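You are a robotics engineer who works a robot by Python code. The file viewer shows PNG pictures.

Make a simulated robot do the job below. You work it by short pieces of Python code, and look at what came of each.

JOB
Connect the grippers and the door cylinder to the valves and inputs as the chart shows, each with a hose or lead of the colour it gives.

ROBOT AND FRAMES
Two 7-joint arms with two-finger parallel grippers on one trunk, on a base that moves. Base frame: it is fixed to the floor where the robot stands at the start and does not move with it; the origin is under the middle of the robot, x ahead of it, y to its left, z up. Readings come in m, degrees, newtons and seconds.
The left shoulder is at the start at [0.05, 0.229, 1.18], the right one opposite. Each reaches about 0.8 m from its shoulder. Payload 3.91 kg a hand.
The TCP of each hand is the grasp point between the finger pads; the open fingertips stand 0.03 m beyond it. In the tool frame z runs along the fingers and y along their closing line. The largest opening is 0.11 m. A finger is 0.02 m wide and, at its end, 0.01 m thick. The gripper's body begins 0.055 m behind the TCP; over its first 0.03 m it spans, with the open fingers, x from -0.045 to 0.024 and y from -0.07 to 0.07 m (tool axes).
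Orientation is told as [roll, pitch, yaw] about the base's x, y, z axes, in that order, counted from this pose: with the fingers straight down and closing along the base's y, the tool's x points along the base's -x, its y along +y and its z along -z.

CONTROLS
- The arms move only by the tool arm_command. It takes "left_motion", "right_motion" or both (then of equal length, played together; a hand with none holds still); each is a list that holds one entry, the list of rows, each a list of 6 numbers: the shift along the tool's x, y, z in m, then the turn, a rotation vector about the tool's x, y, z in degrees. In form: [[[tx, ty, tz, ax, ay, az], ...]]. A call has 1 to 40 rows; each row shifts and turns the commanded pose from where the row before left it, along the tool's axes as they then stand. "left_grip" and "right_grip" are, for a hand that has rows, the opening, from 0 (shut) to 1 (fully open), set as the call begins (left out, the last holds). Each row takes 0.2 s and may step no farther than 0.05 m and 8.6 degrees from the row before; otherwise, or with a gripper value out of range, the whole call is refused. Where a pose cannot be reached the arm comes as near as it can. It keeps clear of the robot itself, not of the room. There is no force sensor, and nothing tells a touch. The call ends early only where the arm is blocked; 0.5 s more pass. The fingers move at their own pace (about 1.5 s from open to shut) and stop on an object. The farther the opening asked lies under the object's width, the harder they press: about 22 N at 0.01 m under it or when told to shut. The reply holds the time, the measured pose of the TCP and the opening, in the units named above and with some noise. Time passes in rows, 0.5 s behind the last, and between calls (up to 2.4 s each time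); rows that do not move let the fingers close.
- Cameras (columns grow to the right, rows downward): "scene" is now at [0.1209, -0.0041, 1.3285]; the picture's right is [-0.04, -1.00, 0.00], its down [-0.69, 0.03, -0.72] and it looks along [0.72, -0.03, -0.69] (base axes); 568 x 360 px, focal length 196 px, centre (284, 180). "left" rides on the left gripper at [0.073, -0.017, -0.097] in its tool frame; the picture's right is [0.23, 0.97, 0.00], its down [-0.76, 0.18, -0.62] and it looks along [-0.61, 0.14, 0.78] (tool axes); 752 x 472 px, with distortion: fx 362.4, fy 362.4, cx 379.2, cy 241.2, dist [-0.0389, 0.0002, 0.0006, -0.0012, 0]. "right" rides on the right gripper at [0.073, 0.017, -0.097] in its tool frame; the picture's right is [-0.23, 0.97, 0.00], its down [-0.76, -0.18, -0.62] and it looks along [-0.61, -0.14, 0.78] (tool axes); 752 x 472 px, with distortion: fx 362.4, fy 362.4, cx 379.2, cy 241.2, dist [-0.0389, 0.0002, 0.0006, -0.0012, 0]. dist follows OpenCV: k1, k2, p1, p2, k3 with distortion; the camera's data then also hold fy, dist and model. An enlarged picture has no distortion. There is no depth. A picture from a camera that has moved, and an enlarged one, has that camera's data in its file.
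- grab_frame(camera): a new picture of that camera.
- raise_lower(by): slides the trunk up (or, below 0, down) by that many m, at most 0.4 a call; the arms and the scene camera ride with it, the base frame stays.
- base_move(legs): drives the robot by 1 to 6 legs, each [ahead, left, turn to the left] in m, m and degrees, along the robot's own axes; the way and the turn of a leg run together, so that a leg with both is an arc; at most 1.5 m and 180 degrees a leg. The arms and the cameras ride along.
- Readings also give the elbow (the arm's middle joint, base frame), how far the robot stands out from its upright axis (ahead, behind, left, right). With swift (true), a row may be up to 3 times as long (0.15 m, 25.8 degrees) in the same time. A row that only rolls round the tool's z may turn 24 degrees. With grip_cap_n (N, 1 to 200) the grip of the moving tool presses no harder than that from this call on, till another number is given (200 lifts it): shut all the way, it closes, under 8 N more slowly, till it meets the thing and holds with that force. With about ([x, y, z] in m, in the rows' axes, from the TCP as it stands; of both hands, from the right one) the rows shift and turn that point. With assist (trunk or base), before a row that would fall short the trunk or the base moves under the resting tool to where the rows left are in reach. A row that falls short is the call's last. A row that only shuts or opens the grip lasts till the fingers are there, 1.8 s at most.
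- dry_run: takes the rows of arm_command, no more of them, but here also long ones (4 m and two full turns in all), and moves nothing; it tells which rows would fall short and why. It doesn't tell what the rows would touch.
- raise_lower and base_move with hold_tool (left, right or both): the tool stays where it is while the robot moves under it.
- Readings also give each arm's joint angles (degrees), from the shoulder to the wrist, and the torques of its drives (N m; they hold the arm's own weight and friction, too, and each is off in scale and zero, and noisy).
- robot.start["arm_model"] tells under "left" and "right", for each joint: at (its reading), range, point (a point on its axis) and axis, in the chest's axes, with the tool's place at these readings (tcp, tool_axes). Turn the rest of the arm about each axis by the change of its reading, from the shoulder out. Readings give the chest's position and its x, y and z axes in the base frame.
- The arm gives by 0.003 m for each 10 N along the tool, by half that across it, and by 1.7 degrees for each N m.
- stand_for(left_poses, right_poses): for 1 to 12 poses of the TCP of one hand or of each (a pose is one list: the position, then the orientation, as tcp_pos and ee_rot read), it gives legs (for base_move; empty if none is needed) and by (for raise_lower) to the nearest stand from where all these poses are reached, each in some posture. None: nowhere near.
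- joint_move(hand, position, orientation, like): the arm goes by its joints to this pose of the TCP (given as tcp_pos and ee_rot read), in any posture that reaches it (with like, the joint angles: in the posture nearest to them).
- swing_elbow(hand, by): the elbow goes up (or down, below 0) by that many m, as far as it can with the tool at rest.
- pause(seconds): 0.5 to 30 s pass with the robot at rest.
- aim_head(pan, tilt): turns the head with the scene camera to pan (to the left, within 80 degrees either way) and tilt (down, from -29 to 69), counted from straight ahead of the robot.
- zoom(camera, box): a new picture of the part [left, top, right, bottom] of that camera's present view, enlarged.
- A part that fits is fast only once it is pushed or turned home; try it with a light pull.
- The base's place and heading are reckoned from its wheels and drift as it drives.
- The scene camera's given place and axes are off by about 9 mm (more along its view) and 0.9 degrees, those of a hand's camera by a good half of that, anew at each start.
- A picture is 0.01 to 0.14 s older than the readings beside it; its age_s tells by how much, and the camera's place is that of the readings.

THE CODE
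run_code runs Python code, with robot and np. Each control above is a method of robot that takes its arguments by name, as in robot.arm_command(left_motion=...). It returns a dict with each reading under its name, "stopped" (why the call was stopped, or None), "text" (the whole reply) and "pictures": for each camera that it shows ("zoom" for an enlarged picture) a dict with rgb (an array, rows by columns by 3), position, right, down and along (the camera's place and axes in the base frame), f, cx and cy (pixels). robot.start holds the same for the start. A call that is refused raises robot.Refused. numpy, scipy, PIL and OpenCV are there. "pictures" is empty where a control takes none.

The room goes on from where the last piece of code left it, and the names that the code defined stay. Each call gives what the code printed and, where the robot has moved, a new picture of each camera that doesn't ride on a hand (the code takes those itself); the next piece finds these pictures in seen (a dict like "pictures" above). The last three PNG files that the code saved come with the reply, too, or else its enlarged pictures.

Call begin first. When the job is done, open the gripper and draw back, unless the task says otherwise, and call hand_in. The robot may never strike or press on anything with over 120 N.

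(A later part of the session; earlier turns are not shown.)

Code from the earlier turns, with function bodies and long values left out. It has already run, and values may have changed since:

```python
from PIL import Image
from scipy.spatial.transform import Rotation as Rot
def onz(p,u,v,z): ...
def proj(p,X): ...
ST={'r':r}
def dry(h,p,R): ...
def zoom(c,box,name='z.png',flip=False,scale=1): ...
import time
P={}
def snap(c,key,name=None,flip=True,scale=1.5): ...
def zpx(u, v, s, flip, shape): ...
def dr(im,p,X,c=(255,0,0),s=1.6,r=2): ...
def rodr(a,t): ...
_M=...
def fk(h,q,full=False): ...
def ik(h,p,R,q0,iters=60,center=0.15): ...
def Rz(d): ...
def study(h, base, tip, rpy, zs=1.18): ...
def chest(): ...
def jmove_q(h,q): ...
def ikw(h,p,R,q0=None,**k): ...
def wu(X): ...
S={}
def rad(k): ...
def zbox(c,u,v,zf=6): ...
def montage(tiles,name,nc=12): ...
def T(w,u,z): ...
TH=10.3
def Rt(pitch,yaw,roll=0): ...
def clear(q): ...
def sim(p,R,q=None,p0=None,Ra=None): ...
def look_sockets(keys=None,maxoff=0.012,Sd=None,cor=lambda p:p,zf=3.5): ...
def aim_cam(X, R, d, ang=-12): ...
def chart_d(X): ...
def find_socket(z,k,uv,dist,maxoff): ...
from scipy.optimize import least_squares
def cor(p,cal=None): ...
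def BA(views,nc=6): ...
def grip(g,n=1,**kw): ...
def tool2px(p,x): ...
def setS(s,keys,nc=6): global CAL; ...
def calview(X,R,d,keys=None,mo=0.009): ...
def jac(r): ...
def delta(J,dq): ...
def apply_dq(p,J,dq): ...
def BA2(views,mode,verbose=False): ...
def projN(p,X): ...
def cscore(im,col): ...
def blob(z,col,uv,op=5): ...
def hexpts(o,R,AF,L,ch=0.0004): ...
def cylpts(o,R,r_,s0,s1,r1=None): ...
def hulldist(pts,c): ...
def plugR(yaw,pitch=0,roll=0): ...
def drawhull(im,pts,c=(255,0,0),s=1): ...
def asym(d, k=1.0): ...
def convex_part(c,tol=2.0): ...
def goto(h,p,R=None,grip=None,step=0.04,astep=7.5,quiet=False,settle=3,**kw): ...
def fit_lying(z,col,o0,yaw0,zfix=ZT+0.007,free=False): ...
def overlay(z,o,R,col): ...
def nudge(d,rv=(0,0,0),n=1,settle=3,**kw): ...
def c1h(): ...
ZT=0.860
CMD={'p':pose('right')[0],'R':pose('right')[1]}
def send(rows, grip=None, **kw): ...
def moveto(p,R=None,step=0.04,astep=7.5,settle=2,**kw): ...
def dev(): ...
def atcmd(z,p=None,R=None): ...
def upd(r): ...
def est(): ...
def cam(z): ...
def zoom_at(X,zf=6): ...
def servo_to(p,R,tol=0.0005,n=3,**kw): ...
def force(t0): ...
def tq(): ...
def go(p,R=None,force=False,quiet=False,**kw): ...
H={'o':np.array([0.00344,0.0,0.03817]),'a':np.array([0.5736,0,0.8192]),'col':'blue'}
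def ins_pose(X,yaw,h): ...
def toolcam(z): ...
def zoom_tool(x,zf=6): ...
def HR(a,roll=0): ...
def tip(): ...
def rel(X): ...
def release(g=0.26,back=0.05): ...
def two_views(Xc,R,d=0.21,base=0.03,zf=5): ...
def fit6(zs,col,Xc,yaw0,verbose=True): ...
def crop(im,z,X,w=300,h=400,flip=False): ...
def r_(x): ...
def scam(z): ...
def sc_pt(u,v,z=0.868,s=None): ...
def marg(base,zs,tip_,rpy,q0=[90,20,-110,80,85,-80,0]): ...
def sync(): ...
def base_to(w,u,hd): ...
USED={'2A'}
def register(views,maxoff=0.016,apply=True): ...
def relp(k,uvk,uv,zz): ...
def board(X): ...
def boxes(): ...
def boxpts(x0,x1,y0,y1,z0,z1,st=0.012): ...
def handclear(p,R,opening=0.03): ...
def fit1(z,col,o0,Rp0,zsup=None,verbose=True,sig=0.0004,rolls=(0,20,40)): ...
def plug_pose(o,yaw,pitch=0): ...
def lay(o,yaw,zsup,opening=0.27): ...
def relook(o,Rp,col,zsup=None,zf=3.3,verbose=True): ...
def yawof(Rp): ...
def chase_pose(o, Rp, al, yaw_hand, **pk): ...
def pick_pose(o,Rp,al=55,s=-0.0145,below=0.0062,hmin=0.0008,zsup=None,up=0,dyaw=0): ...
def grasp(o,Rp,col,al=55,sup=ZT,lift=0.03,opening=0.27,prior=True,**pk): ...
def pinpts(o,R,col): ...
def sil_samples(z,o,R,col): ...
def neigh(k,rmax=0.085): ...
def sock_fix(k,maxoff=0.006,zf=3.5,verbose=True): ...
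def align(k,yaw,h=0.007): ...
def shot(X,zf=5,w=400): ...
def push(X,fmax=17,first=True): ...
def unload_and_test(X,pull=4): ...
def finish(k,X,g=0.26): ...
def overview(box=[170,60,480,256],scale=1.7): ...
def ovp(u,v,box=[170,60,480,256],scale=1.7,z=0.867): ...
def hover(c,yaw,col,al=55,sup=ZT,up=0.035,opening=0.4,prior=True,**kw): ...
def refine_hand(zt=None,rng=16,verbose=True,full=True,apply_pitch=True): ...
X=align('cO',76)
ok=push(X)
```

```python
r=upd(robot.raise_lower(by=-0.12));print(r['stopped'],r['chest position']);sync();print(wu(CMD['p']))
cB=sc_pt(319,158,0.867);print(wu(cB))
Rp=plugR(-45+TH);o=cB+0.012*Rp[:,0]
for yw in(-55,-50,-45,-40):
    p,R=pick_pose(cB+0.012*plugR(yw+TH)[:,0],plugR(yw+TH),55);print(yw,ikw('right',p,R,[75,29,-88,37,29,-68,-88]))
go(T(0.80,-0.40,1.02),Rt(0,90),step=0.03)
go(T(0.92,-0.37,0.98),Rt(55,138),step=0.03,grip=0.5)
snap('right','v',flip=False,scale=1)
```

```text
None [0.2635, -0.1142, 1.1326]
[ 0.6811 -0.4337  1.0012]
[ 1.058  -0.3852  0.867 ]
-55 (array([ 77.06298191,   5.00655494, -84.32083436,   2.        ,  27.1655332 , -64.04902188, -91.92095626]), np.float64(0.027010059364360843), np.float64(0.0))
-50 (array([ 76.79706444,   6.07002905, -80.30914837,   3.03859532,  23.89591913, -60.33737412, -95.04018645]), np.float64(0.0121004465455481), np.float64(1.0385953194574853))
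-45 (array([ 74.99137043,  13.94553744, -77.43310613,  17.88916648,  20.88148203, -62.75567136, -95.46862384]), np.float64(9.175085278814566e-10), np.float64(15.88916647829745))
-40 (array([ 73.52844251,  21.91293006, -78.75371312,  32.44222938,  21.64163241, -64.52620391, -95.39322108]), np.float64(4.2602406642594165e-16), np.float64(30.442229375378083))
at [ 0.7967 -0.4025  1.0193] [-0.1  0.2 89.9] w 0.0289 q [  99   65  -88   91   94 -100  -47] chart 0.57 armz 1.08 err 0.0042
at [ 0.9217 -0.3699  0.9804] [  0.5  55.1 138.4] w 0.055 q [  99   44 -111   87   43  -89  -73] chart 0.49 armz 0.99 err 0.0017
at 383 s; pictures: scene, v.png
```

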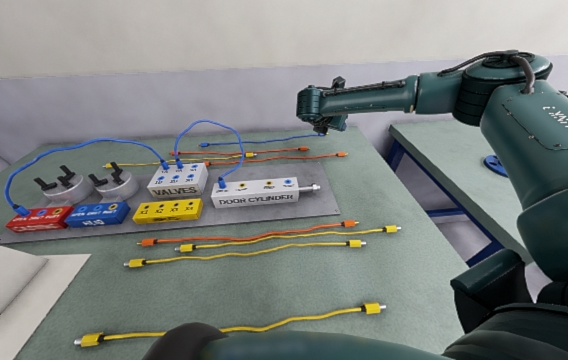

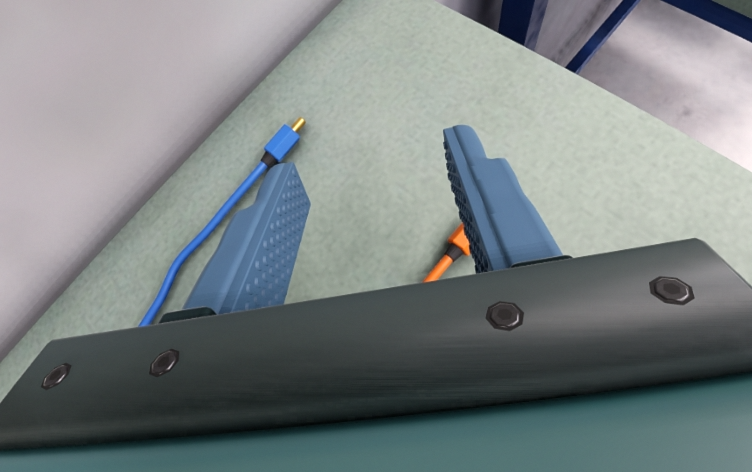

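```python
cB=onz(cam(P['v']),281,143,0.867);Rp=plugR(-86+TH);o=cB+0.012*Rp[:,0]
z,o,Rp=relook(o,Rp,'blue',ZT,zf=4)
def skew_pose(o,Rp,dirn,up=0,hmin=0.0012,al=55,s=-0.0145):
    return pick_pose(o,Rp,al,dyaw=dirn+TH-yawof(Rp),up=up,hmin=hmin,s=s)
p,R=skew_pose(o,Rp,-41,0.025);go(p,R,step=0.015,grip=0.42)
z,o,Rp=relook(o,Rp,'blue',ZT,zf=3.5);ims=[overlay(z,o,Rp,'blue')[:,130:620]]
p,R=skew_pose(o,Rp,-41,0.006);servo_to(p,R,n=1,step=0.008);t0=tq()
p,R=skew_pose(o,Rp,-41,0.0005);servo_to(p,R,n=2,step=0.004);print(wu(force(t0)).round(1),ST['r']['right_joint angles'])
r=send([[0]*6],grip=0,grip_cap_n=4);r=send([[0]*6]*5);print(r['right_gripper_width'])
ims.append(zoom_tool(np.array([0,0,0.032]),3.5)['rgb'][:,130:620]);montage(ims,'m.png')
```

```text
centre [ 1.0557 -0.3882  0.8674] yaw(table) -90.2 pitch(down+) -1.7 roll -1.6 low 0.8600 res 0.22
at [ 1.0397 -0.3751  0.9107] [  0.2  55.  138.9] w 0.046 q [  84   24 -108   37   45  -64  -88] chart 0.54 armz 0.92 err 0.0012
centre [ 1.0565 -0.3882  0.8675] yaw(table) -89.8 pitch(down+) -2.7 roll -2.9 low 0.8598 res 0.26
[ 0.5 -0.3  0.1] [81.4, 21.5, -107.3, 31.9, 44.5, -60.8, -88.0]
0.0177
at 392 s; pictures: scene, m.png
```

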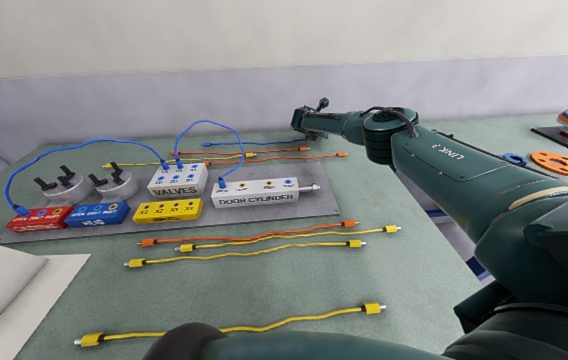

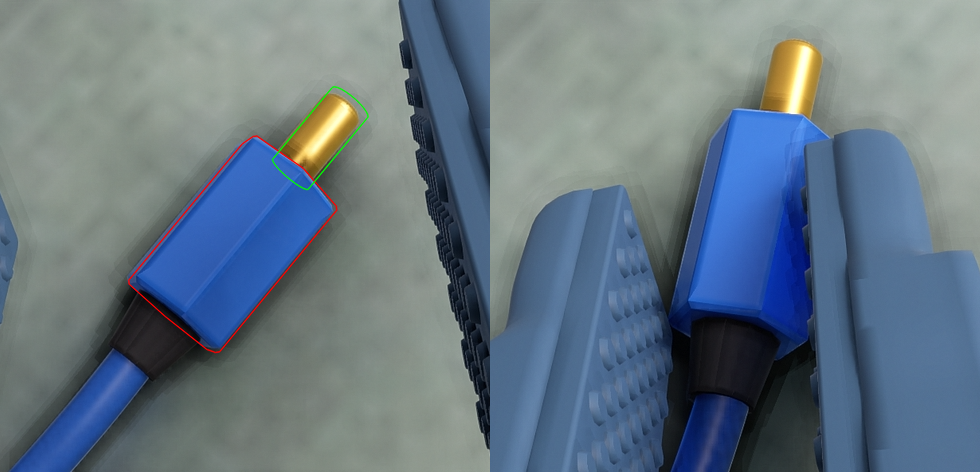

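```python
moveto(CMD['p']+T(-0.012,0,0),Rz(3)@CMD['R'],step=0.004)
r=send([[0]*6],grip=0.33,grip_cap_n=200);r=send([[0]*6]*3)
pe,Re=est();Rp=plugR(-55+TH);o=pe+Re@np.array([0.005,0,0.042]);o[2]=0.867
z,o,Rp=relook(o,Rp,'blue',ZT,zf=3.5);Image.fromarray(overlay(z,o,Rp,'blue')).save('z.png')
print(sim(*pick_pose(o,Rp,55)))
```

```text
centre [ 1.0466 -0.3991  0.8698] yaw(table) -68.4 pitch(down+) 14.8 roll -4.2 low 0.8598 res 0.63
{'q': array([  78.,    5., -103.,    2.,   46.,  -74.,  -84.]), 'err': np.float64(0.0511), 'margin': 0, 'chart': np.float64(0.476), 'armz': np.float64(0.899)}
at 396 s; pictures: scene, z.png
```

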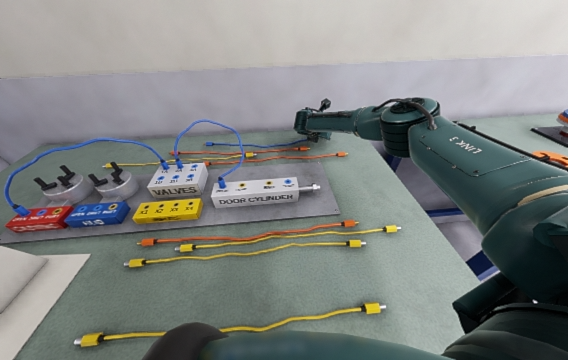

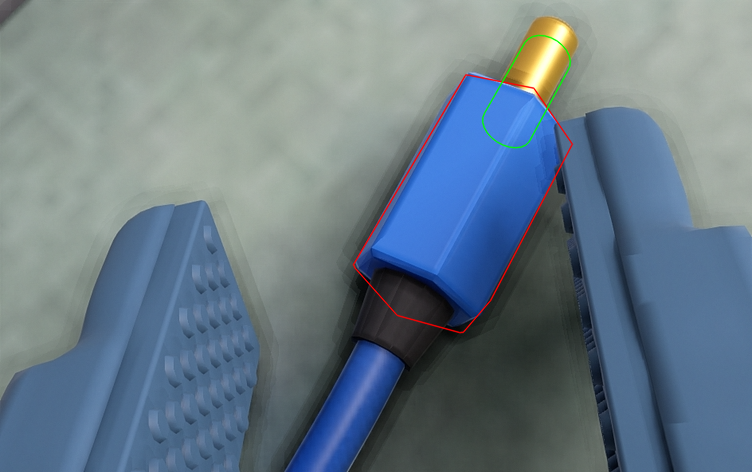

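```python
moveto(CMD['p']+[0,0,0.004],grip=0.42)
Rp=plugR(-70+TH);c=T(1.0466,-0.3991,0.867);o=c+0.012*Rp[:,0]
p,R=skew_pose(o,Rp,-45,0.005);print(sim(p,R));servo_to(p,R,n=1,step=0.006,astep=3)
z,o,Rp=relook(o,Rp,'blue',ZT,zf=3.5);ims=[overlay(z,o,Rp,'blue')[:,130:620]];t0=tq()
p,R=skew_pose(o,Rp,-45,0.0,s=-0.0125);servo_to(p,R,n=2,step=0.004);print(wu(force(t0)).round(1),ST['r']['right_joint angles'])
r=send([[0]*6],grip=0,grip_cap_n=6);r=send([[0]*6]*3,grip=0,grip_cap_n=200);r=send([[0]*6]*5);print(r['right_gripper_width'])
pe,Re=est();print('C1h',(pe+Re@[-0.01,0,0.03])[2]-ZT)
ims.append(zoom_tool(np.array([0,0,0.032]),3.5)['rgb'][:,130:620]);montage(ims,'m.png')
```

```text
{'q': array([  81.,   23., -104.,   35.,   42.,  -66.,  -86.]), 'err': np.float64(0.0), 'margin': 33, 'chart': np.float64(0.544), 'armz': np.float64(0.902)}
centre [ 1.0474 -0.3989  0.8679] yaw(table) -73.1 pitch(down+) 3.8 roll -4.8 low 0.8598 res 0.45
[-0.2 -0.1 -0.1] [82.0, 21.5, -109.9, 32.3, 46.4, -64.0, -85.1]
0.0148
C1h 0.0027184948628119487
at 403 s; pictures: scene, m.png
```

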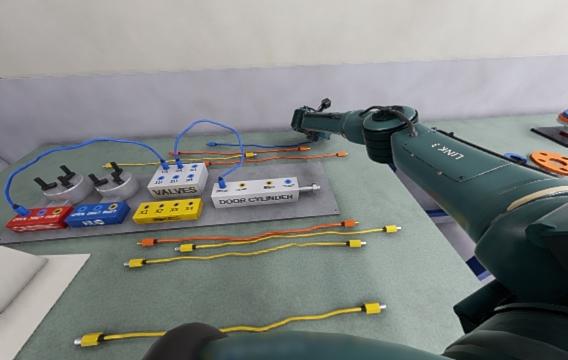

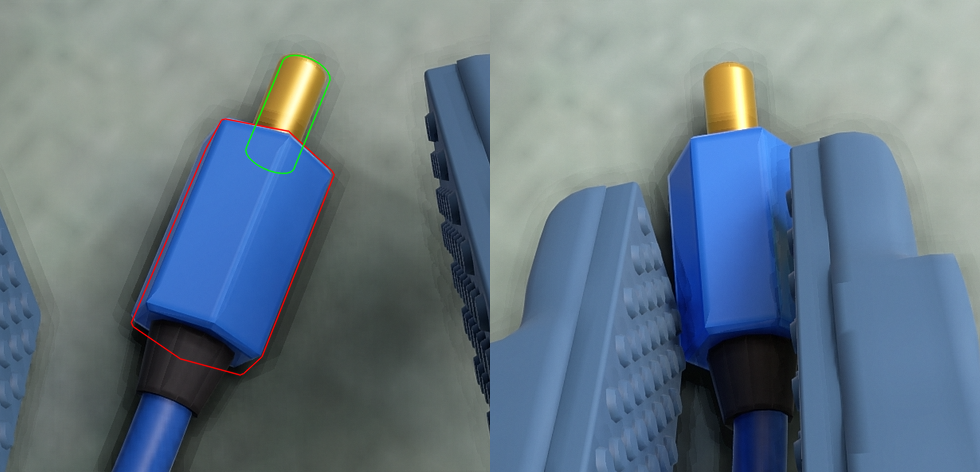

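```python
H.update(o=np.array([0.003,0,0.040]),a=np.array([0.5736,0,0.8192]),col='blue',roll=0)
go(T(1.02,-0.40,0.98),step=0.015)
r=upd(robot.raise_lower(by=0.135));sync();print(wu(CMD['p']))
go(T(1.0,-0.43,1.25),Rt(70,150),step=0.015)
go(T(0.97,-0.44,1.37),Rt(70,150),step=0.012)
robot.aim_head(pan=-25,tilt=30);upd(robot.pause(seconds=1.5))
overview([150,60,500,281],1.5)
```

```text
at [ 1.02   -0.3971  0.98  ] [ -0.1  55.1 134.6] w 0.0148 q [  93   32 -108   51   46  -75  -87] chart 0.56 armz 0.99 err 0.0029
[ 1.0206 -0.3976  1.0991]
at [ 0.9993 -0.4297  1.2499] [  0.3  69.7 150.1] w 0.0148 q [ 111   50 -112   78   35  -72  -94] chart 0.58 armz 1.20 err 0.0008
at [ 0.9711 -0.44    1.3703] [  0.4  69.7 150.1] w 0.0148 q [ 123   50 -107   77   43  -78 -109] chart 0.58 armz 1.20 err 0.0012
at 421 s; pictures: scene, ov.png
```

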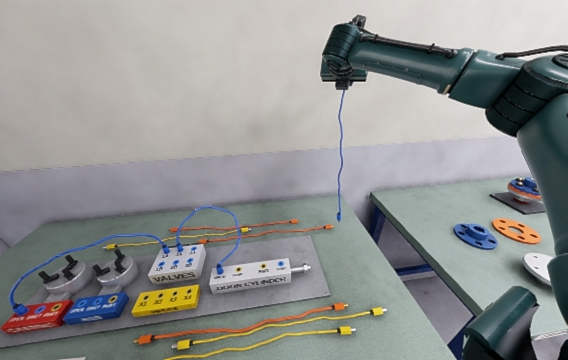

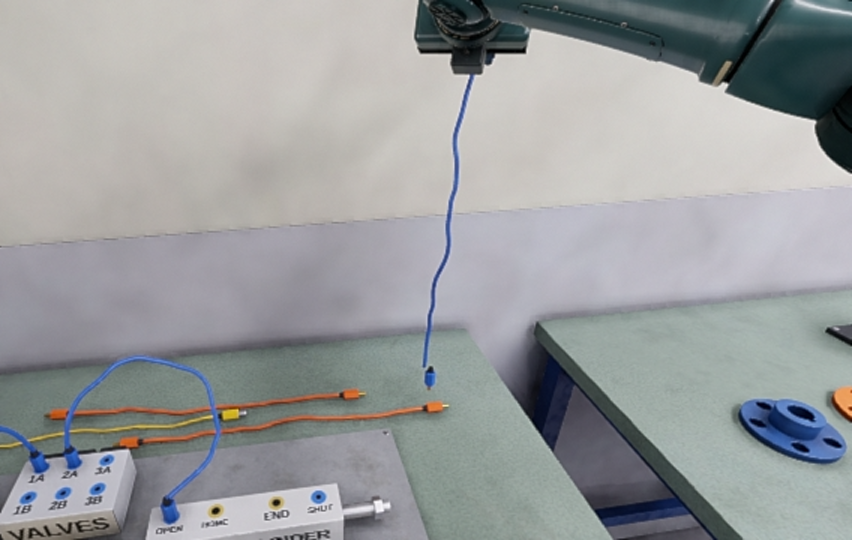

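```python
for b in[(0.235,0.0,14),(0.2275,0.19,14)]:
    print(study('right',b,(0.70,-0.47,1.36),(0,70,120),1.265)[:2]);print(study('right',b,(0.53,-0.47,1.36),(0,70,100),1.265)[:2])
go(T(0.80,-0.46,1.38),Rt(70,135),step=0.012)
def base_to(w,u,hd,**kw):
    x,y,h=ST['r']['robot x, y, heading'];tgt=T(w,u,0);d=Rz(-h)@(tgt-[x,y,0])
    legs=[[float(d[0]),float(d[1]),0]] if np.linalg.norm(d)>0.004 else []
    if abs(hd+TH-h)>1.0: legs.append([0,0,float(hd+TH-h)])
    r=upd(robot.base_move(legs=legs,**kw));x,y,h=r['robot x, y, heading'];print('base',wu(np.array([x,y,0])),round(h-TH,1),r['stopped']);sync()
base_to(0.228,0.0,15.5,hold_tool='right');print(wu(CMD['p']),ST['r']['right_joint angles'])
go(T(0.64,-0.46,1.38),Rt(70,115),step=0.012)
base_to(0.225,0.18,14.5,hold_tool='right');print(wu(CMD['p']),ST['r']['right_joint angles'])
robot.aim_head(pan=-45,tilt=42);sync()
```

```text
[(17, array([ 73.,  -6.,  34., 125., 113.,  83., -26.]), array([ 0.63, -0.12,  1.19]))]
[(2, array([ 76.,  -3.,  26., 142.,  93.,  85., -36.]), array([ 0.63, -0.13,  1.21]))]
[(33, array([ 99.,  10.,  64., 102., 123.,  58., -48.]), array([ 0.64, -0.02,  1.32])), (30, array([  53.,  117.,  -38.,  102.,   45.,  -75., -111.]), array([ 0.31, -0.32,  1.36]))]
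[(24, array([ 97.,  13.,  57., 120., 117.,  62., -48.]), array([ 0.64, -0.03,  1.31])), (10, array([  91.,  123.,  -54.,  120.,   34., -105., -118.]), array([ 0.25, -0.32,  1.27]))]
at [ 0.8007 -0.4609  1.3832] [  0.1  70.  135.4] w 0.0147 q [ 134   62 -106  111   43 -114  -98] chart 0.56 armz 1.20 err 0.0034
base [ 0.2269 -0.0027  0.    ] 15.8 None
[ 0.8045 -0.4611  1.3821] [137.8, 82.0, -105.3, 103.6, 34.5, -96.0, -119.1]
Traceback (most recent call last):
  File "code79", line 11, in <module>
    go(T(0.64,-0.46,1.38),Rt(70,115),step=0.012)
    ~~^^^^^^^^^^^^^^^^^^^^^^^^^^^^^^^^^^^^^^^^^^
  File "code36", line 6, in go
    if not force and (s_['err']>0.003 or s_['chart']<0.025 or s_['armz']<0.885): raise Exception('unsafe '+str(s_))
                                                                                 ^^^^^^^^^^^^^^^^^^^^^^^^^^^^^^^^^^
Exception: unsafe {'q': array([ 131.,   89.,  -85.,  128.,   28., -115., -119.]), 'err': np.float64(0.1462), 'margin': 0, 'chart': np.float64(0.439), 'armz': np.float64(1.197)}
at 433 s; pictures: scene
```

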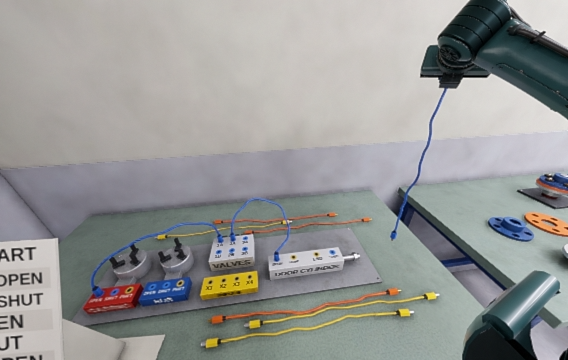

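```python
base_to(0.222,0.18,15,hold_tool='right');print(wu(CMD['p']),ST['r']['right_joint angles'])
for pos,R in [((0.55,-0.44,1.37),Rt(70,100)),((0.55,-0.44,1.37),Rt(75,90)),((0.55,-0.44,1.37),Rt(60,80)),((0.55,-0.44,1.37),Rt(85,100))]: print(sim(T(*pos),R))
robot.aim_head(pan=-45,tilt=42);sync()
```

```text
base [0.2194 0.1802 0.    ] 16.0 None
[ 0.8012 -0.4642  1.3819] [136.0, 89.5, -97.6, 77.6, 35.5, -71.9, -143.2]
{'q': array([ 112.,  112.,  -65.,  117.,   21., -115., -130.]), 'err': np.float64(0.0), 'margin': 0, 'chart': np.float64(0.288), 'armz': np.float64(1.167)}
{'q': array([ 110.,  110.,  -69.,  116.,    9., -115., -126.]), 'err': np.float64(0.0324), 'margin': 0, 'chart': np.float64(0.288), 'armz': np.float64(1.172)}
{'q': array([ 110.,   99.,  -63.,  104.,   10., -115., -127.]), 'err': np.float64(0.1501), 'margin': 0, 'chart': np.float64(0.288), 'armz': np.float64(1.192)}
{'q': array([ 111.,  119.,  -72.,  124.,    9., -104., -125.]), 'err': np.float64(0.0), 'margin': 11, 'chart': np.float64(0.288), 'armz': np.float64(1.159)}
at 440 s; pictures: scene
```

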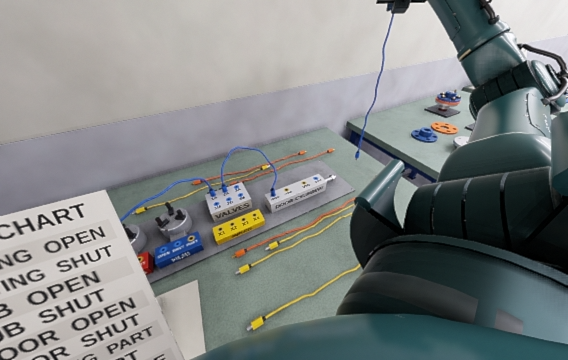

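```python
def simq(p0,Ra,p,R,q):
    rv=Rot.from_matrix(Ra.T@R).as_rotvec();n=max(2,int(np.linalg.norm(p-p0)/0.06)+1,int(np.degrees(np.linalg.norm(rv))/15)+1);mg=99
    for t in np.arange(1,n+1)/n:
        q,e,m=ikw('right',p0+(p-p0)*t,Ra@Rot.from_rotvec(rv*t).as_matrix(),q,iters=12,center=0.1)
        mg=min(mg,m if e<0.004 else -e*100)
        if mg<0:break
    return q,mg
def plan(wps,cands,beam=4):
    B=[(99,np.array(ST['r']['right_joint angles']),CMD['p'],CMD['R'],[])]
    for p,cs in zip(wps,cands):
        N=[]
        for mg,q,p0,Ra,path in B:
            for c in cs:
                R=Rt(*c);q2,m=simq(p0,Ra,T(*p),R,q);fm=min((q2-_M['right']['lo']).min(),(_M['right']['hi']-q2).min())
                N.append((min(mg,m),q2,T(*p),R,path+[c],fm))
        N.sort(key=lambda x:-(x[0]+0.2*x[5]));B=[]
        for n_ in N:
            if not any(b[4][-1]==n_[4][-1] for b in B): B.append(n_[:5])
            if len(B)>=beam:break
    return [(round(b[0],1),b[4],b[1].round()) for b in B]
t0_=time.time()
wps=[(0.55,-0.46,1.36),(0.55,-0.42,1.22),(0.55,-0.30,1.08),(0.55,-0.15,1.0),(0.53,0.0,0.95)]
print(plan(wps,[[(88,105),(95,100),(80,110)],[(70,90),(50,90),(60,105),(30,70)],[(30,70),(0,40),(10,70),(-10,20)],[(0,0),(20,-40),(-10,20)],[(55,-90)]]),time.time()-t0_)
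```

```text
[(np.float64(1.0), [(80, 110), (60, 105), (10, 70), (20, -40), (55, -90)], array([  66.,   98., -115.,  128.,  146.,  -27.,   71.]))] 2.101233720779419
at 440 s; pictures: none, as the robot has not moved
```

```python
go(T(0.55,-0.46,1.365),Rt(88,108),step=0.007,astep=2)
upd(robot.pause(seconds=4))
go(T(0.55,-0.45,1.28),Rt(78,105),step=0.008,astep=3)
go(T(0.55,-0.41,1.19),Rt(60,105),step=0.012,astep=4)
print(plan([(0.55,-0.33,1.08),(0.56,-0.2,1.02),(0.55,-0.08,0.98),(0.53,0.0,0.95)],[[(40,90),(20,80),(10,70),(0,60)],[(0,40),(0,0),(-10,20)],[(20,-40),(30,-60),(10,-30)],[(55,-90)]]))
```

```text
at [ 0.5486 -0.46    1.364 ] [  1.1  88.1 109. ] w 0.0147 q [ 138  124  -86  125    5  -91 -141] chart 0.29 armz 1.13 err 0.0017
at [ 0.5506 -0.4511  1.2783] [  0.7  78.  106. ] w 0.0147 q [ 136  130  -95  128    5  -97 -132] chart 0.29 armz 1.14 err 0.0021
at [ 0.549  -0.4085  1.1889] [  1.   59.9 105.9] w 0.0147 q [ 140  134 -104  132   14 -109 -127] chart 0.29 armz 1.11 err 0.0021
[(np.float64(-1.1), [(10, 70), (-10, 20), (20, -40), (55, -90)], array([  84.,  101., -131.,  128.,  138.,  -30.,   78.]))]
at 457 s; pictures: scene
```

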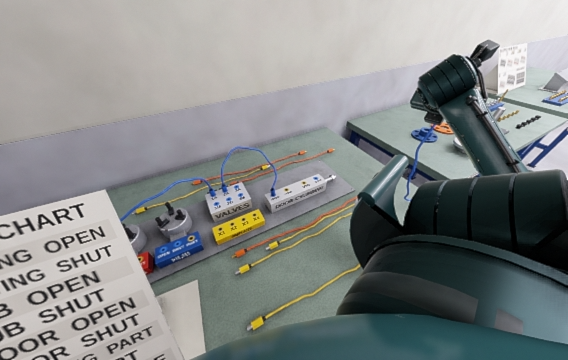

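```python
snap('right','v',flip=False,scale=1)
print(plan([(0.60,-0.40,1.08),(0.60,-0.33,1.03),(0.58,-0.2,1.02),(0.55,-0.08,0.98),(0.53,0.0,0.95)],[[(60,105),(40,100),(20,100),(45,85)],[(20,80),(0,60),(0,90)],[(0,40),(0,0),(-10,20)],[(20,-40),(30,-60),(10,-30)],[(55,-90)]]))
```

```text
[(np.float64(11.5), [(60, 105), (0, 90), (0, 40), (20, -40), (55, -90)], array([  68.,   99., -117.,  128.,  145.,  -28.,   72.]))]
at 457 s; pictures: v.png
```

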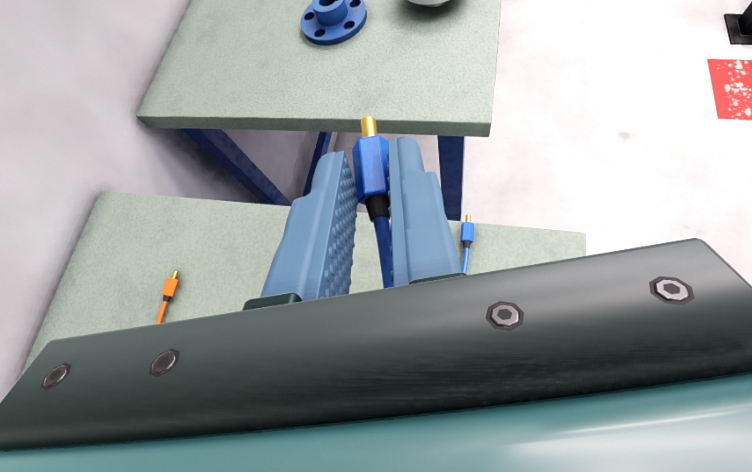

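```python
res_=plan([(0.62,-0.33,1.13),(0.62,-0.25,1.07),(0.59,-0.14,1.02),(0.55,-0.06,0.98),(0.53,0.0,0.95)],[[(60,105),(40,110),(20,105),(45,95),(60,120)],[(20,80),(0,60),(0,90),(-10,90)],[(0,40),(0,0),(-10,20)],[(20,-40),(30,-60),(10,-30)],[(55,-90)]]);print(res_)
if res_[0][0]>2:
    for pos,c in zip([(0.62,-0.33,1.13),(0.62,-0.25,1.07),(0.59,-0.14,1.02),(0.55,-0.06,0.98),(0.53,0.0,0.95)],res_[0][1]): go(T(*pos),Rt(*c),step=0.015,astep=5)
    robot.aim_head(pan=-25,tilt=48);sync()
```

```text
[(np.float64(6.9), [(60, 120), (-10, 90), (0, 40), (20, -40), (55, -90)], array([  64.,   99., -113.,  128.,  146.,  -27.,   71.]))]
at [ 0.6197 -0.3277  1.1291] [ -0.4  59.9 119.9] w 0.0147 q [ 134  129 -122  137   14 -100 -110] chart 0.29 armz 1.08 err 0.0025
at [ 0.6195 -0.2492  1.0693] [ -0.3 -10.1  89.9] w 0.0147 q [ 116  113 -106  110   93  -98  -74] chart 0.29 armz 1.13 err 0.0012
at [ 0.5901 -0.1386  1.0174] [-0.1  0.1 39.8] w 0.0148 q [ 111  105 -118  132   81  -88    5] chart 0.29 armz 1.08 err 0.0030
at [ 0.5489 -0.0606  0.9777] [ -0.1  20.3 -39.9] w 0.0148 q [ 100   93 -122  130   97  -74   89] chart 0.24 armz 1.03 err 0.0026
at [0.5298 0.0004 0.9476] [ -0.1  55.  -90. ] w 0.0148 q [  82  100 -130  128  139  -29   77] chart 0.21 armz 0.96 err 0.0024
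at 475 s; pictures: scene
```

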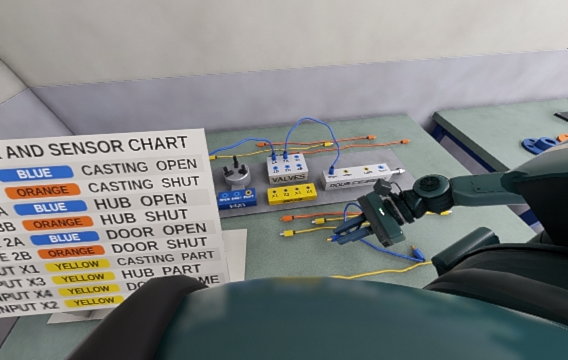

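```python
zoom('scene',[290,170,460,278],'z.png',scale=1.6)
snap('right','v',flip=False,scale=1)
```

```text
at 475 s; pictures: z.png, v.png
```

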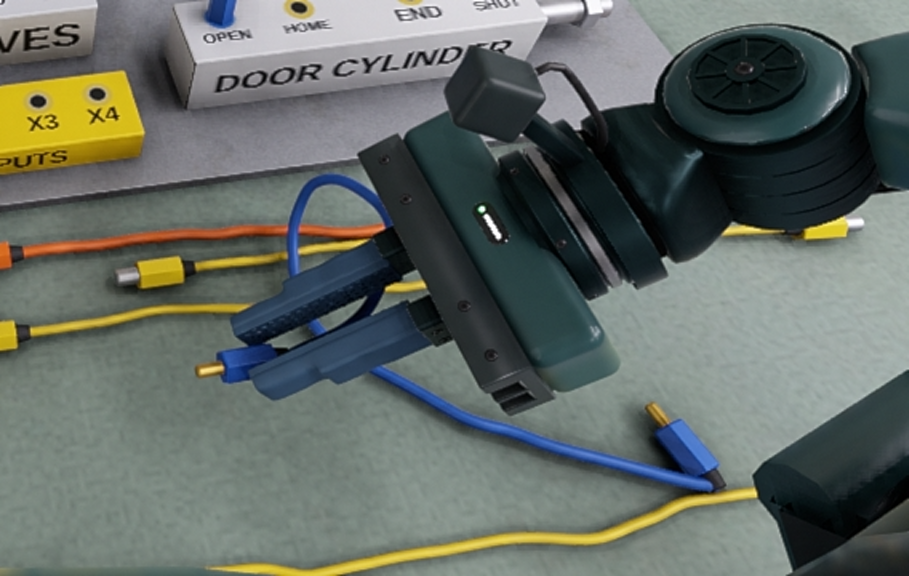

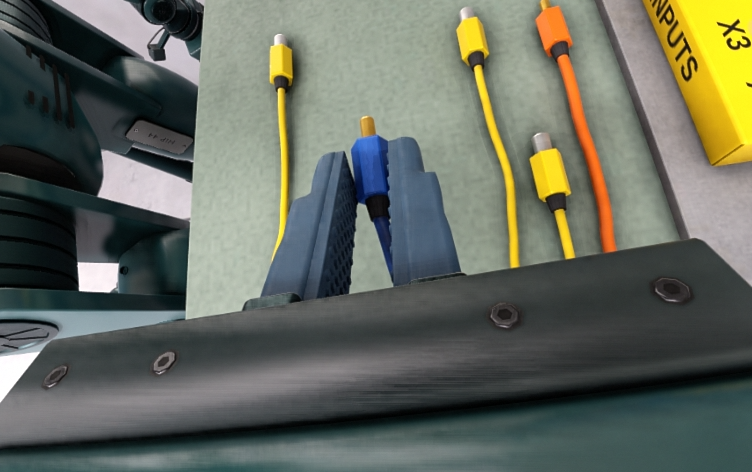

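```python
wps=[(0.55,-0.08,1.10),(0.56,-0.16,1.25),(0.56,-0.2,1.37)]
res_=plan(wps,[[(55,-90),(65,-100),(70,-115)],[(70,-90),(80,-110),(85,-125)],[(80,-90),(90,-110),(90,-130),(100,-120)]]);print(res_)
if res_[0][0]>2:
    for pos,c in zip(wps,res_[0][1]): go(T(*pos),Rt(*c),step=0.012,astep=3)
    upd(robot.pause(seconds=4))
```

```text
[(np.float64(3.5), [(65, -100), (80, -110), (90, -130)], array([117., 134., -70., 117., 154., -66., 139.])), (np.float64(2.3), [(55, -90), (85, -125), (100, -120)], array([129., 132., -82., 113., 161., -69., 133.])), (np.float64(1.7), [(55, -90), (85, -125), (90, -110)], array([123., 124., -78., 105., 162., -82., 133.])), (np.float64(-1.0), [(65, -100), (70, -90), (80, -90)], array([ 111.,  115.,  -77.,   98.,  164., -100.,  121.]))]
at [ 0.5495 -0.0814  1.0993] [  -0.4   65.4 -100.6] w 0.0149 q [  86  127 -104  129  151  -58   87] chart 0.29 armz 1.09 err 0.0017
at [ 0.5592 -0.1602  1.248 ] [  -0.4   80.3 -110.5] w 0.0149 q [114 135 -90 118 157 -78 116] chart 0.29 armz 1.18 err 0.0022
at [ 0.5584 -0.202   1.3664] [-172.6   89.7   57.4] w 0.0149 q [122 134 -72 117 150 -67 141] chart 0.29 armz 1.20 err 0.0044
at 489 s; pictures: scene
```

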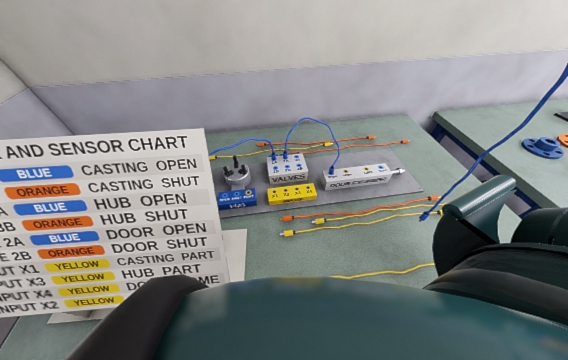

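```python
wps=[(0.555,-0.18,1.29),(0.555,-0.07,1.19),(0.55,0.03,1.06),(0.54,0.07,0.96)]
res_=plan(wps,[[(85,-125),(90,-120)],[(70,-100),(80,-110),(75,-90)],[(65,-100),(55,-90),(65,-90)],[(55,-90)]]);print(res_[0])
if res_[0][0]>1:
    for pos,c in zip(wps,res_[0][1]): go(T(*pos),Rt(*c),step=0.012,astep=3)
    zoom('scene',[270,170,460,290],'z.png',scale=1.3)
```

```text
(np.float64(5.2), [(90, -120), (70, -100), (55, -90), (55, -90)], array([  88.,   87., -133.,  133.,  128.,  -16.,   97.]))
at [ 0.5528 -0.1801  1.2893] [-156.8   89.6   83.2] w 0.0148 q [133 140 -89 119 150 -76 132] chart 0.29 armz 1.16 err 0.0024
at [ 0.5528 -0.0704  1.1896] [  -0.2   70.3 -100.4] w 0.0148 q [ 127  132 -106  131  139  -77  124] chart 0.28 armz 1.12 err 0.0023
at [0.5501 0.0291 1.0609] [  0.1  55.  -90. ] w 0.0148 q [ 118  112 -133  139  116  -50  119] chart 0.18 armz 1.07 err 0.0013
at [0.5411 0.0683 0.961 ] [  0.4  55.1 -89.9] w 0.0148 q [ 100   87 -146  133  131  -15   94] chart 0.14 armz 0.97 err 0.0022
at 502 s; pictures: scene, z.png
```

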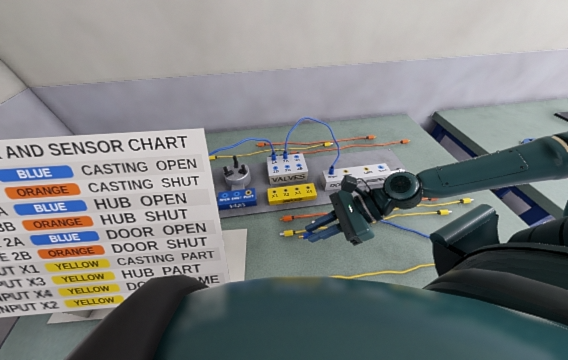

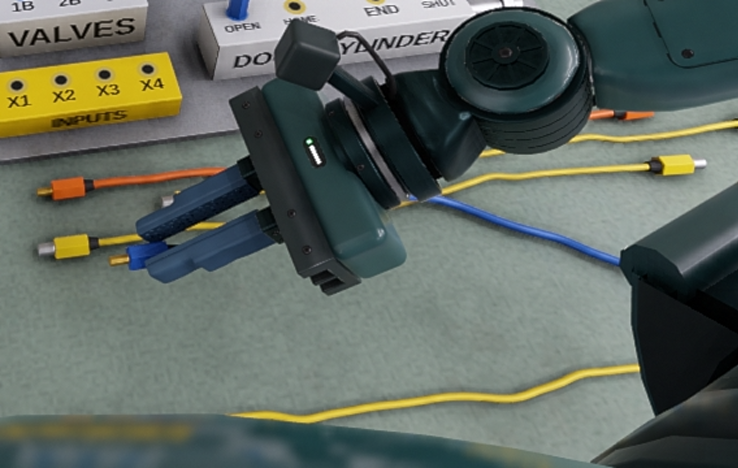

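```python
r=upd(robot.swing_elbow(hand='right',by=-0.1));print(r['right_joint angles'],r['right_elbow']);sync()
o,Rp=lay(T(0.537,0.11,0.868),90,ZT,opening=0.36)
moveto(CMD['p']+[0,0,0.008])
z,o,Rp=relook(o,plugR(90+TH),'blue',ZT,zf=3)
Image.fromarray(overlay(z,o,Rp,'blue')).save('z.png')
```

```text
[-21.6, 85.1, -21.1, 132.6, 115.8, -21.2, 107.1] [0.4724, -0.2436, 1.214]
at [0.5376 0.074  0.9006] [  0.3  55.2 -89.9] w 0.0149 q [-17  71 -29 124 104 -26 107] chart 0.14 armz 0.91 err 0.0016
laid, axis z 0.8699 [-0.2 -1.3  1.3]
centre [0.5338 0.1034 0.867 ] yaw(table) 92.1 pitch(down+) 1.0 roll 0.0 low 0.8598 res 0.27
at 511 s; pictures: scene, z.png
```

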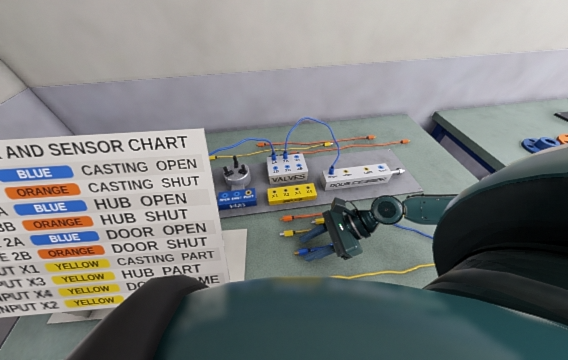

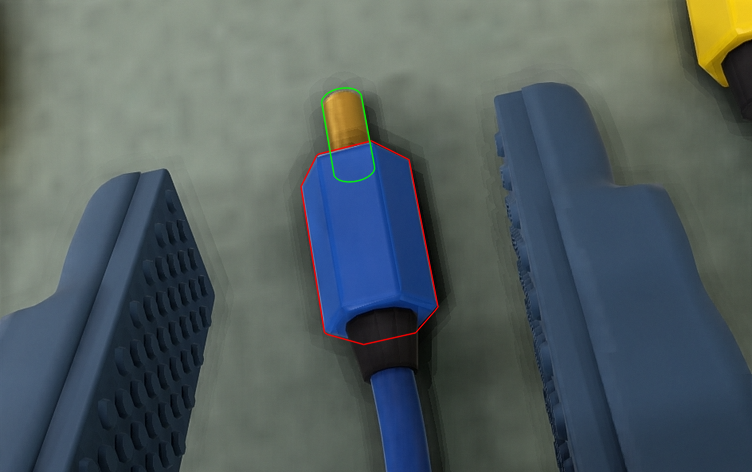

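```python
grasp(o,Rp,'blue');im1=refine_hand(apply_pitch=False)
go(T(0.56,0.12,1.0),step=0.02,quiet=True)
go(T(0.60,0.15,1.12),Rt(45,-85),step=0.02)
go(T(0.62,0.15,1.19),Rt(45,-85),step=0.015)
go(T(0.66,0.11,1.14),Rt(0,-35),step=0.02,astep=6)
def register_here(maxoff=0.016,keys=None):
    p,out,tiles=look_sockets([k for k in (keys or S) if k not in USED],maxoff=maxoff,cor=cam,zf=3)
    obs=[(k,cam(z),uv) for k,(z,uv,_) in out.items()];c0_=S['X3'].copy()
    def tr(x,X): return Rz(x[3])@(X-c0_)+c0_+x[:3]
    def res(x): return np.r_[np.concatenate([(proj(z,tr(x,S[k]))-uv)*((S[k]-z['position'])@z['along'])/z['f']*1000 for k,z,uv in obs]),x[2]*300,x[3]*0.1]
    s_=least_squares(res,np.zeros(4),x_scale=[1e-3]*3+[0.2],loss='soft_l1',f_scale=0.4)
    print('shift',(wu(s_.x[:3])*1000).round(1),'yaw %.2f'%s_.x[3],' '.join(f"{k}:{s_.fun[2*j]:.1f},{s_.fun[2*j+1]:.1f}" for j,(k,_,_) in enumerate(obs)))
    if len(obs)>=3 and np.abs(s_.fun[:-2]).max()<1.5:
        x=s_.x.copy();x[2]=0
        for k in S:S[k]=tr(x,S[k])
    else: print('NOT APPLIED')
go(T(0.69,0.07,1.08),Rt(-15,-10),step=0.02,astep=6)
register_here()
overview()
```

```text
centre [0.5345 0.1033 0.8659] yaw(table) 92.1 pitch(down+) 0.0 roll -0.1 low 0.8588 res 0.39
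in tool [-3.3 -0.2 29.3] [0.578 0.    0.816] F [-0.1 -1.5  2. ] C1h 0.0
width 0.0149
in-hand shift along -0.22 lateral -0.23 mm, pitch 0 roll -2 score 11.3 [ 3.5 -0.2 39. ] lean 35.3
at [0.597  0.1481 1.1185] [  0.1  45.1 -85.2] w 0.0149 q [ 38  58 -30 133  94 -72 161] chart 0.06 armz 1.07 err 0.0039
at [0.6201 0.1492 1.1876] [  0.1  45.2 -85. ] w 0.0149 q [ 52  54 -29 126 101 -82 165] chart 0.06 armz 1.09 err 0.0025
at [0.6595 0.1085 1.1369] [  0.1   0.3 -35.1] w 0.0149 q [  88   48  -74  115   96 -104  118] chart 0.05 armz 1.20 err 0.0035
at [0.6866 0.07   1.0789] [  0.2 -14.9 -10.2] w 0.0149 q [ 82  56 -79 123  74 -96  91] chart 0.11 armz 1.13 err 0.0035
shift [0.7 0.3 0.6] yaw -0.03 1B:0.1,0.1 2B:0.3,0.0 X2:-0.2,0.0 X3:-0.1,-0.0 X4:-0.2,-0.1 dH:0.1,0.3 dE:0.0,-0.1 dS:0.0,-0.3
at 528 s; pictures: scene, m.png, ov.png
```

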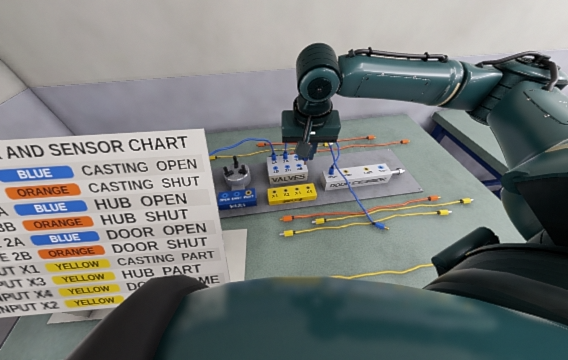

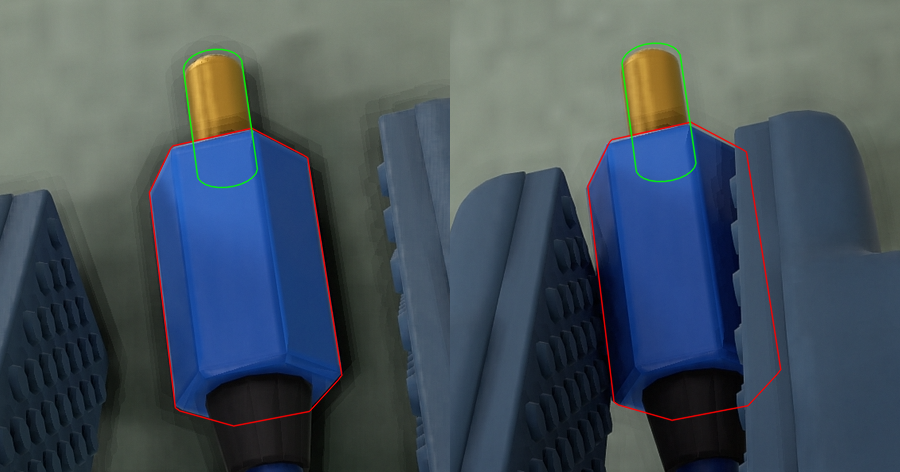

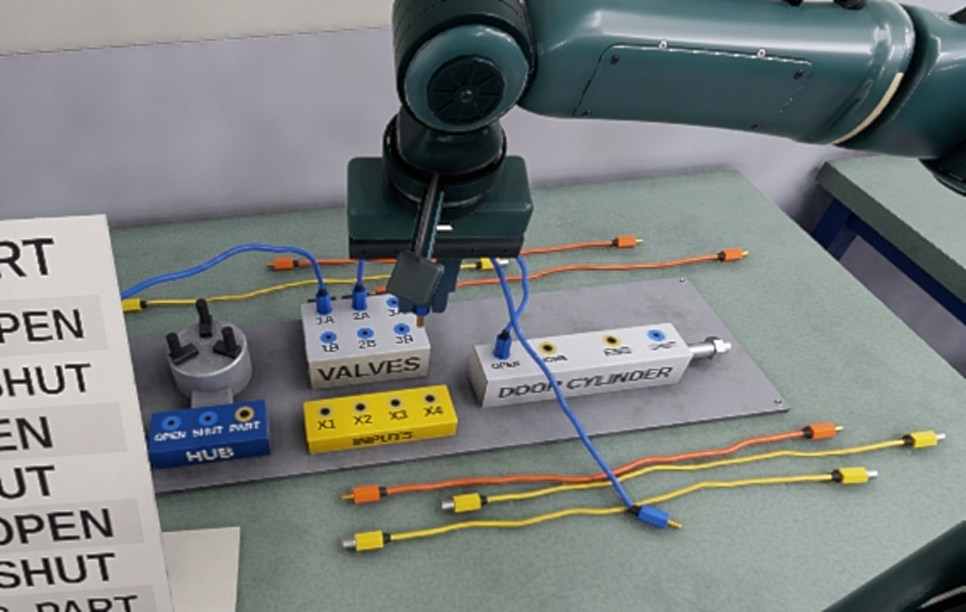

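```python
p,R=ins_pose(S['3A'],-3,0.03)
go(T(0.76,0.052,1.0),R,step=0.02,quiet=True);go(p,R,step=0.015)
im2=refine_hand(apply_pitch=False)
X=align('3A',-3);ok=push(X);print(ok)
```

```text
at [0.8289 0.0553 0.989 ] [ -0.1 -35.3  -2.9] w 0.0149 q [ 73  53 -88 103  43 -71  78] chart 0.16 armz 1.03 err 0.0016
in-hand shift along 0.24 lateral 0.11 mm, pitch 0 roll -0 score 11.2 [ 3.6 -0.1 39.2] lean 35.3
{'body': [(41, 'dO'), (59, '1A'), (59, '2A')], 'fingers': [(3, 'valves'), (6, '2A'), (43, '1A')]}
seen ['3A'] shift [ 0.9 -0.7  0. ] res 0.0 tip-socket [-0.8  1.2 16.7]
seen ['3A', '3B'] shift [ 1.7 -0.4  0.5] res 0.16 tip-socket [-0.3 -0.3  8.2]
depth/force 1.3/-0 3.4/2 3.8/3 5.1/3 7.4/5 8.4/6 7.9/8 11.1/9 12.4/9 12.8/12 13.5/15 13.3/18 F [-2.6 -1.3 18.3] rel [  0.7   0.  -13.3] w 0.0149
True
at 544 s; pictures: scene, m.png
```

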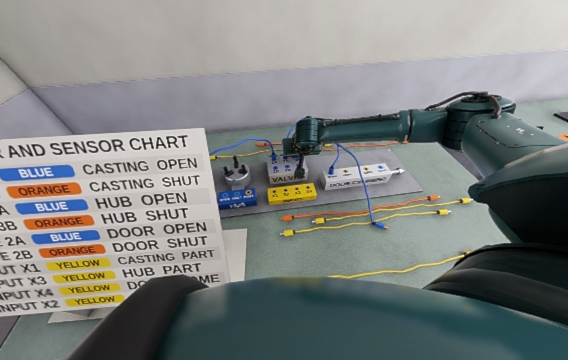

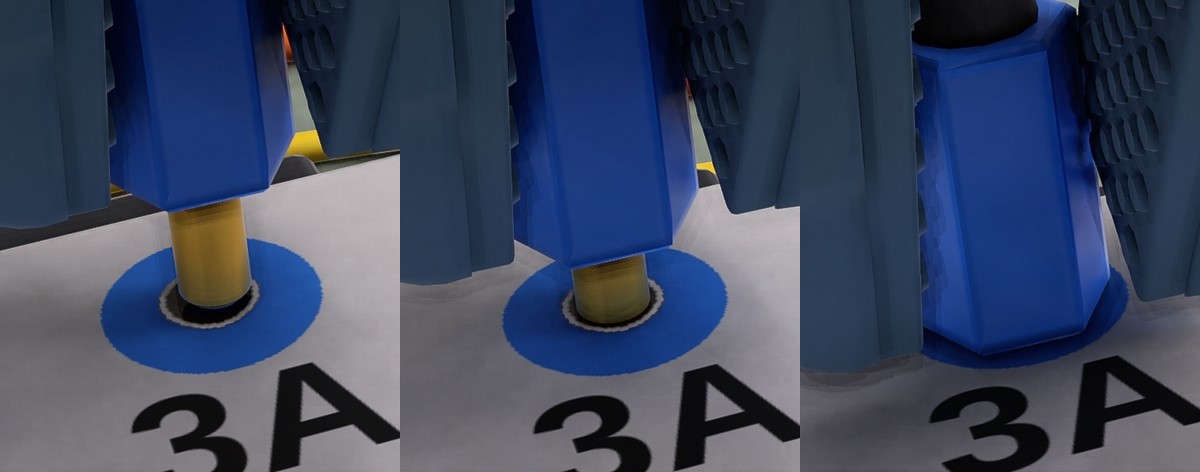

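```python
finish('3A',X,0.23)
go(T(0.72,0.06,1.05),step=0.02,quiet=True)
go(T(0.68,0.05,1.14),Rt(-10,10),step=0.025,quiet=True)
go(T(0.62,-0.14,1.12),Rt(10,40),step=0.025)
overview()
```

```text
pull test 12.2/9 13.3/4 13.7/3 13.1/-0 12.2/-1 11.7/-3 11.5/-4 HELD
at [ 0.6186 -0.1401  1.1212] [ 0.4  9.9 40.2] w 0.0247 q [  84   92  -73  122   98 -109    8] chart 0.29 armz 1.18 err 0.0018
at 560 s; pictures: scene, z.png, ov.png
```

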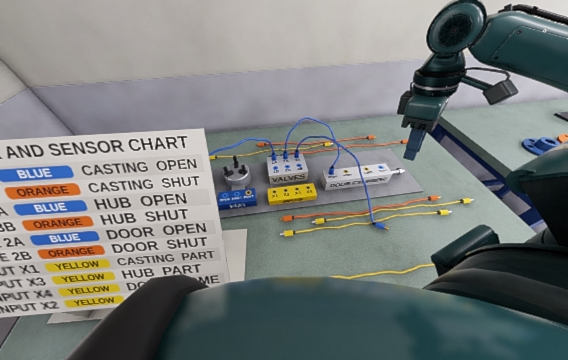

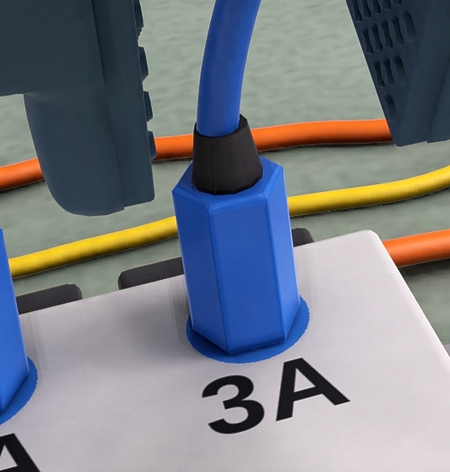

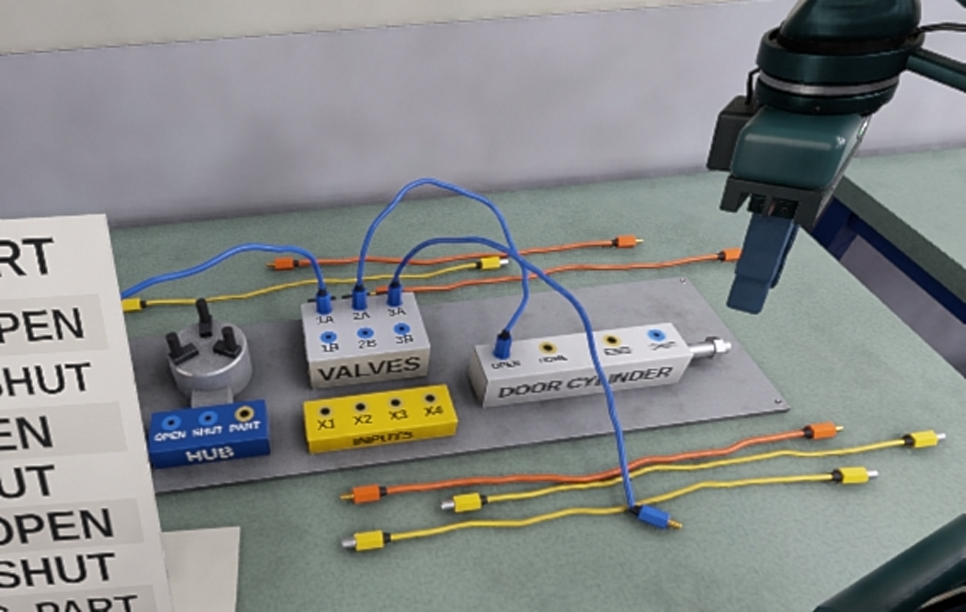

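```python
def hover2(uvc,uvt,col,al=45,pitch=0,zc=0.867,up=0.045,opening=0.42):
    c=ovp(*uvc,z=zc);tp=ovp(*uvt,z=zc-0.022*np.sin(np.radians(pitch)));yw=np.degrees(np.arctan2(*(wu(tp)-wu(c))[[1,0]]));print(wu(c),round(yw))
    Rp=plugR(yw+TH,pitch);o=c+0.012*Rp[:,0]
    p,R=pick_pose(o,Rp,55-pitch);s_=sim(p,R);print(handclear(p,R),s_['margin'],s_['err'],s_['chart'])
    p,R=pick_pose(o,Rp,al,up=up);go(p,R,step=0.02,grip=opening)
    z,o,Rp=relook(o,Rp,col,None,zf=3)
    Image.fromarray(overlay(z,o,Rp,col)).save('z.png');return o,Rp
o,Rp=hover2((654,517),(679,525),'blue')
```

```text
[ 0.5691 -0.1304  0.867 ] -122
{'body': [(23, 'plate'), (26, 'door'), (28, 'table')], 'fingers': [(1, 'table'), (42, 'plate'), (80, 'door')]} 3 0.0 0.174
at [ 0.5781 -0.1159  0.9311] [ 0.  44.8 57.8] w 0.0458 q [  65   65  -97  114   76 -112   12] chart 0.19 armz 0.96 err 0.0030
centre [ 0.5695 -0.1298  0.8656] yaw(table) -126.6 pitch(down+) -2.3 roll 4.0 low 0.8579 res 0.29
at 562 s; pictures: scene, z.png
```

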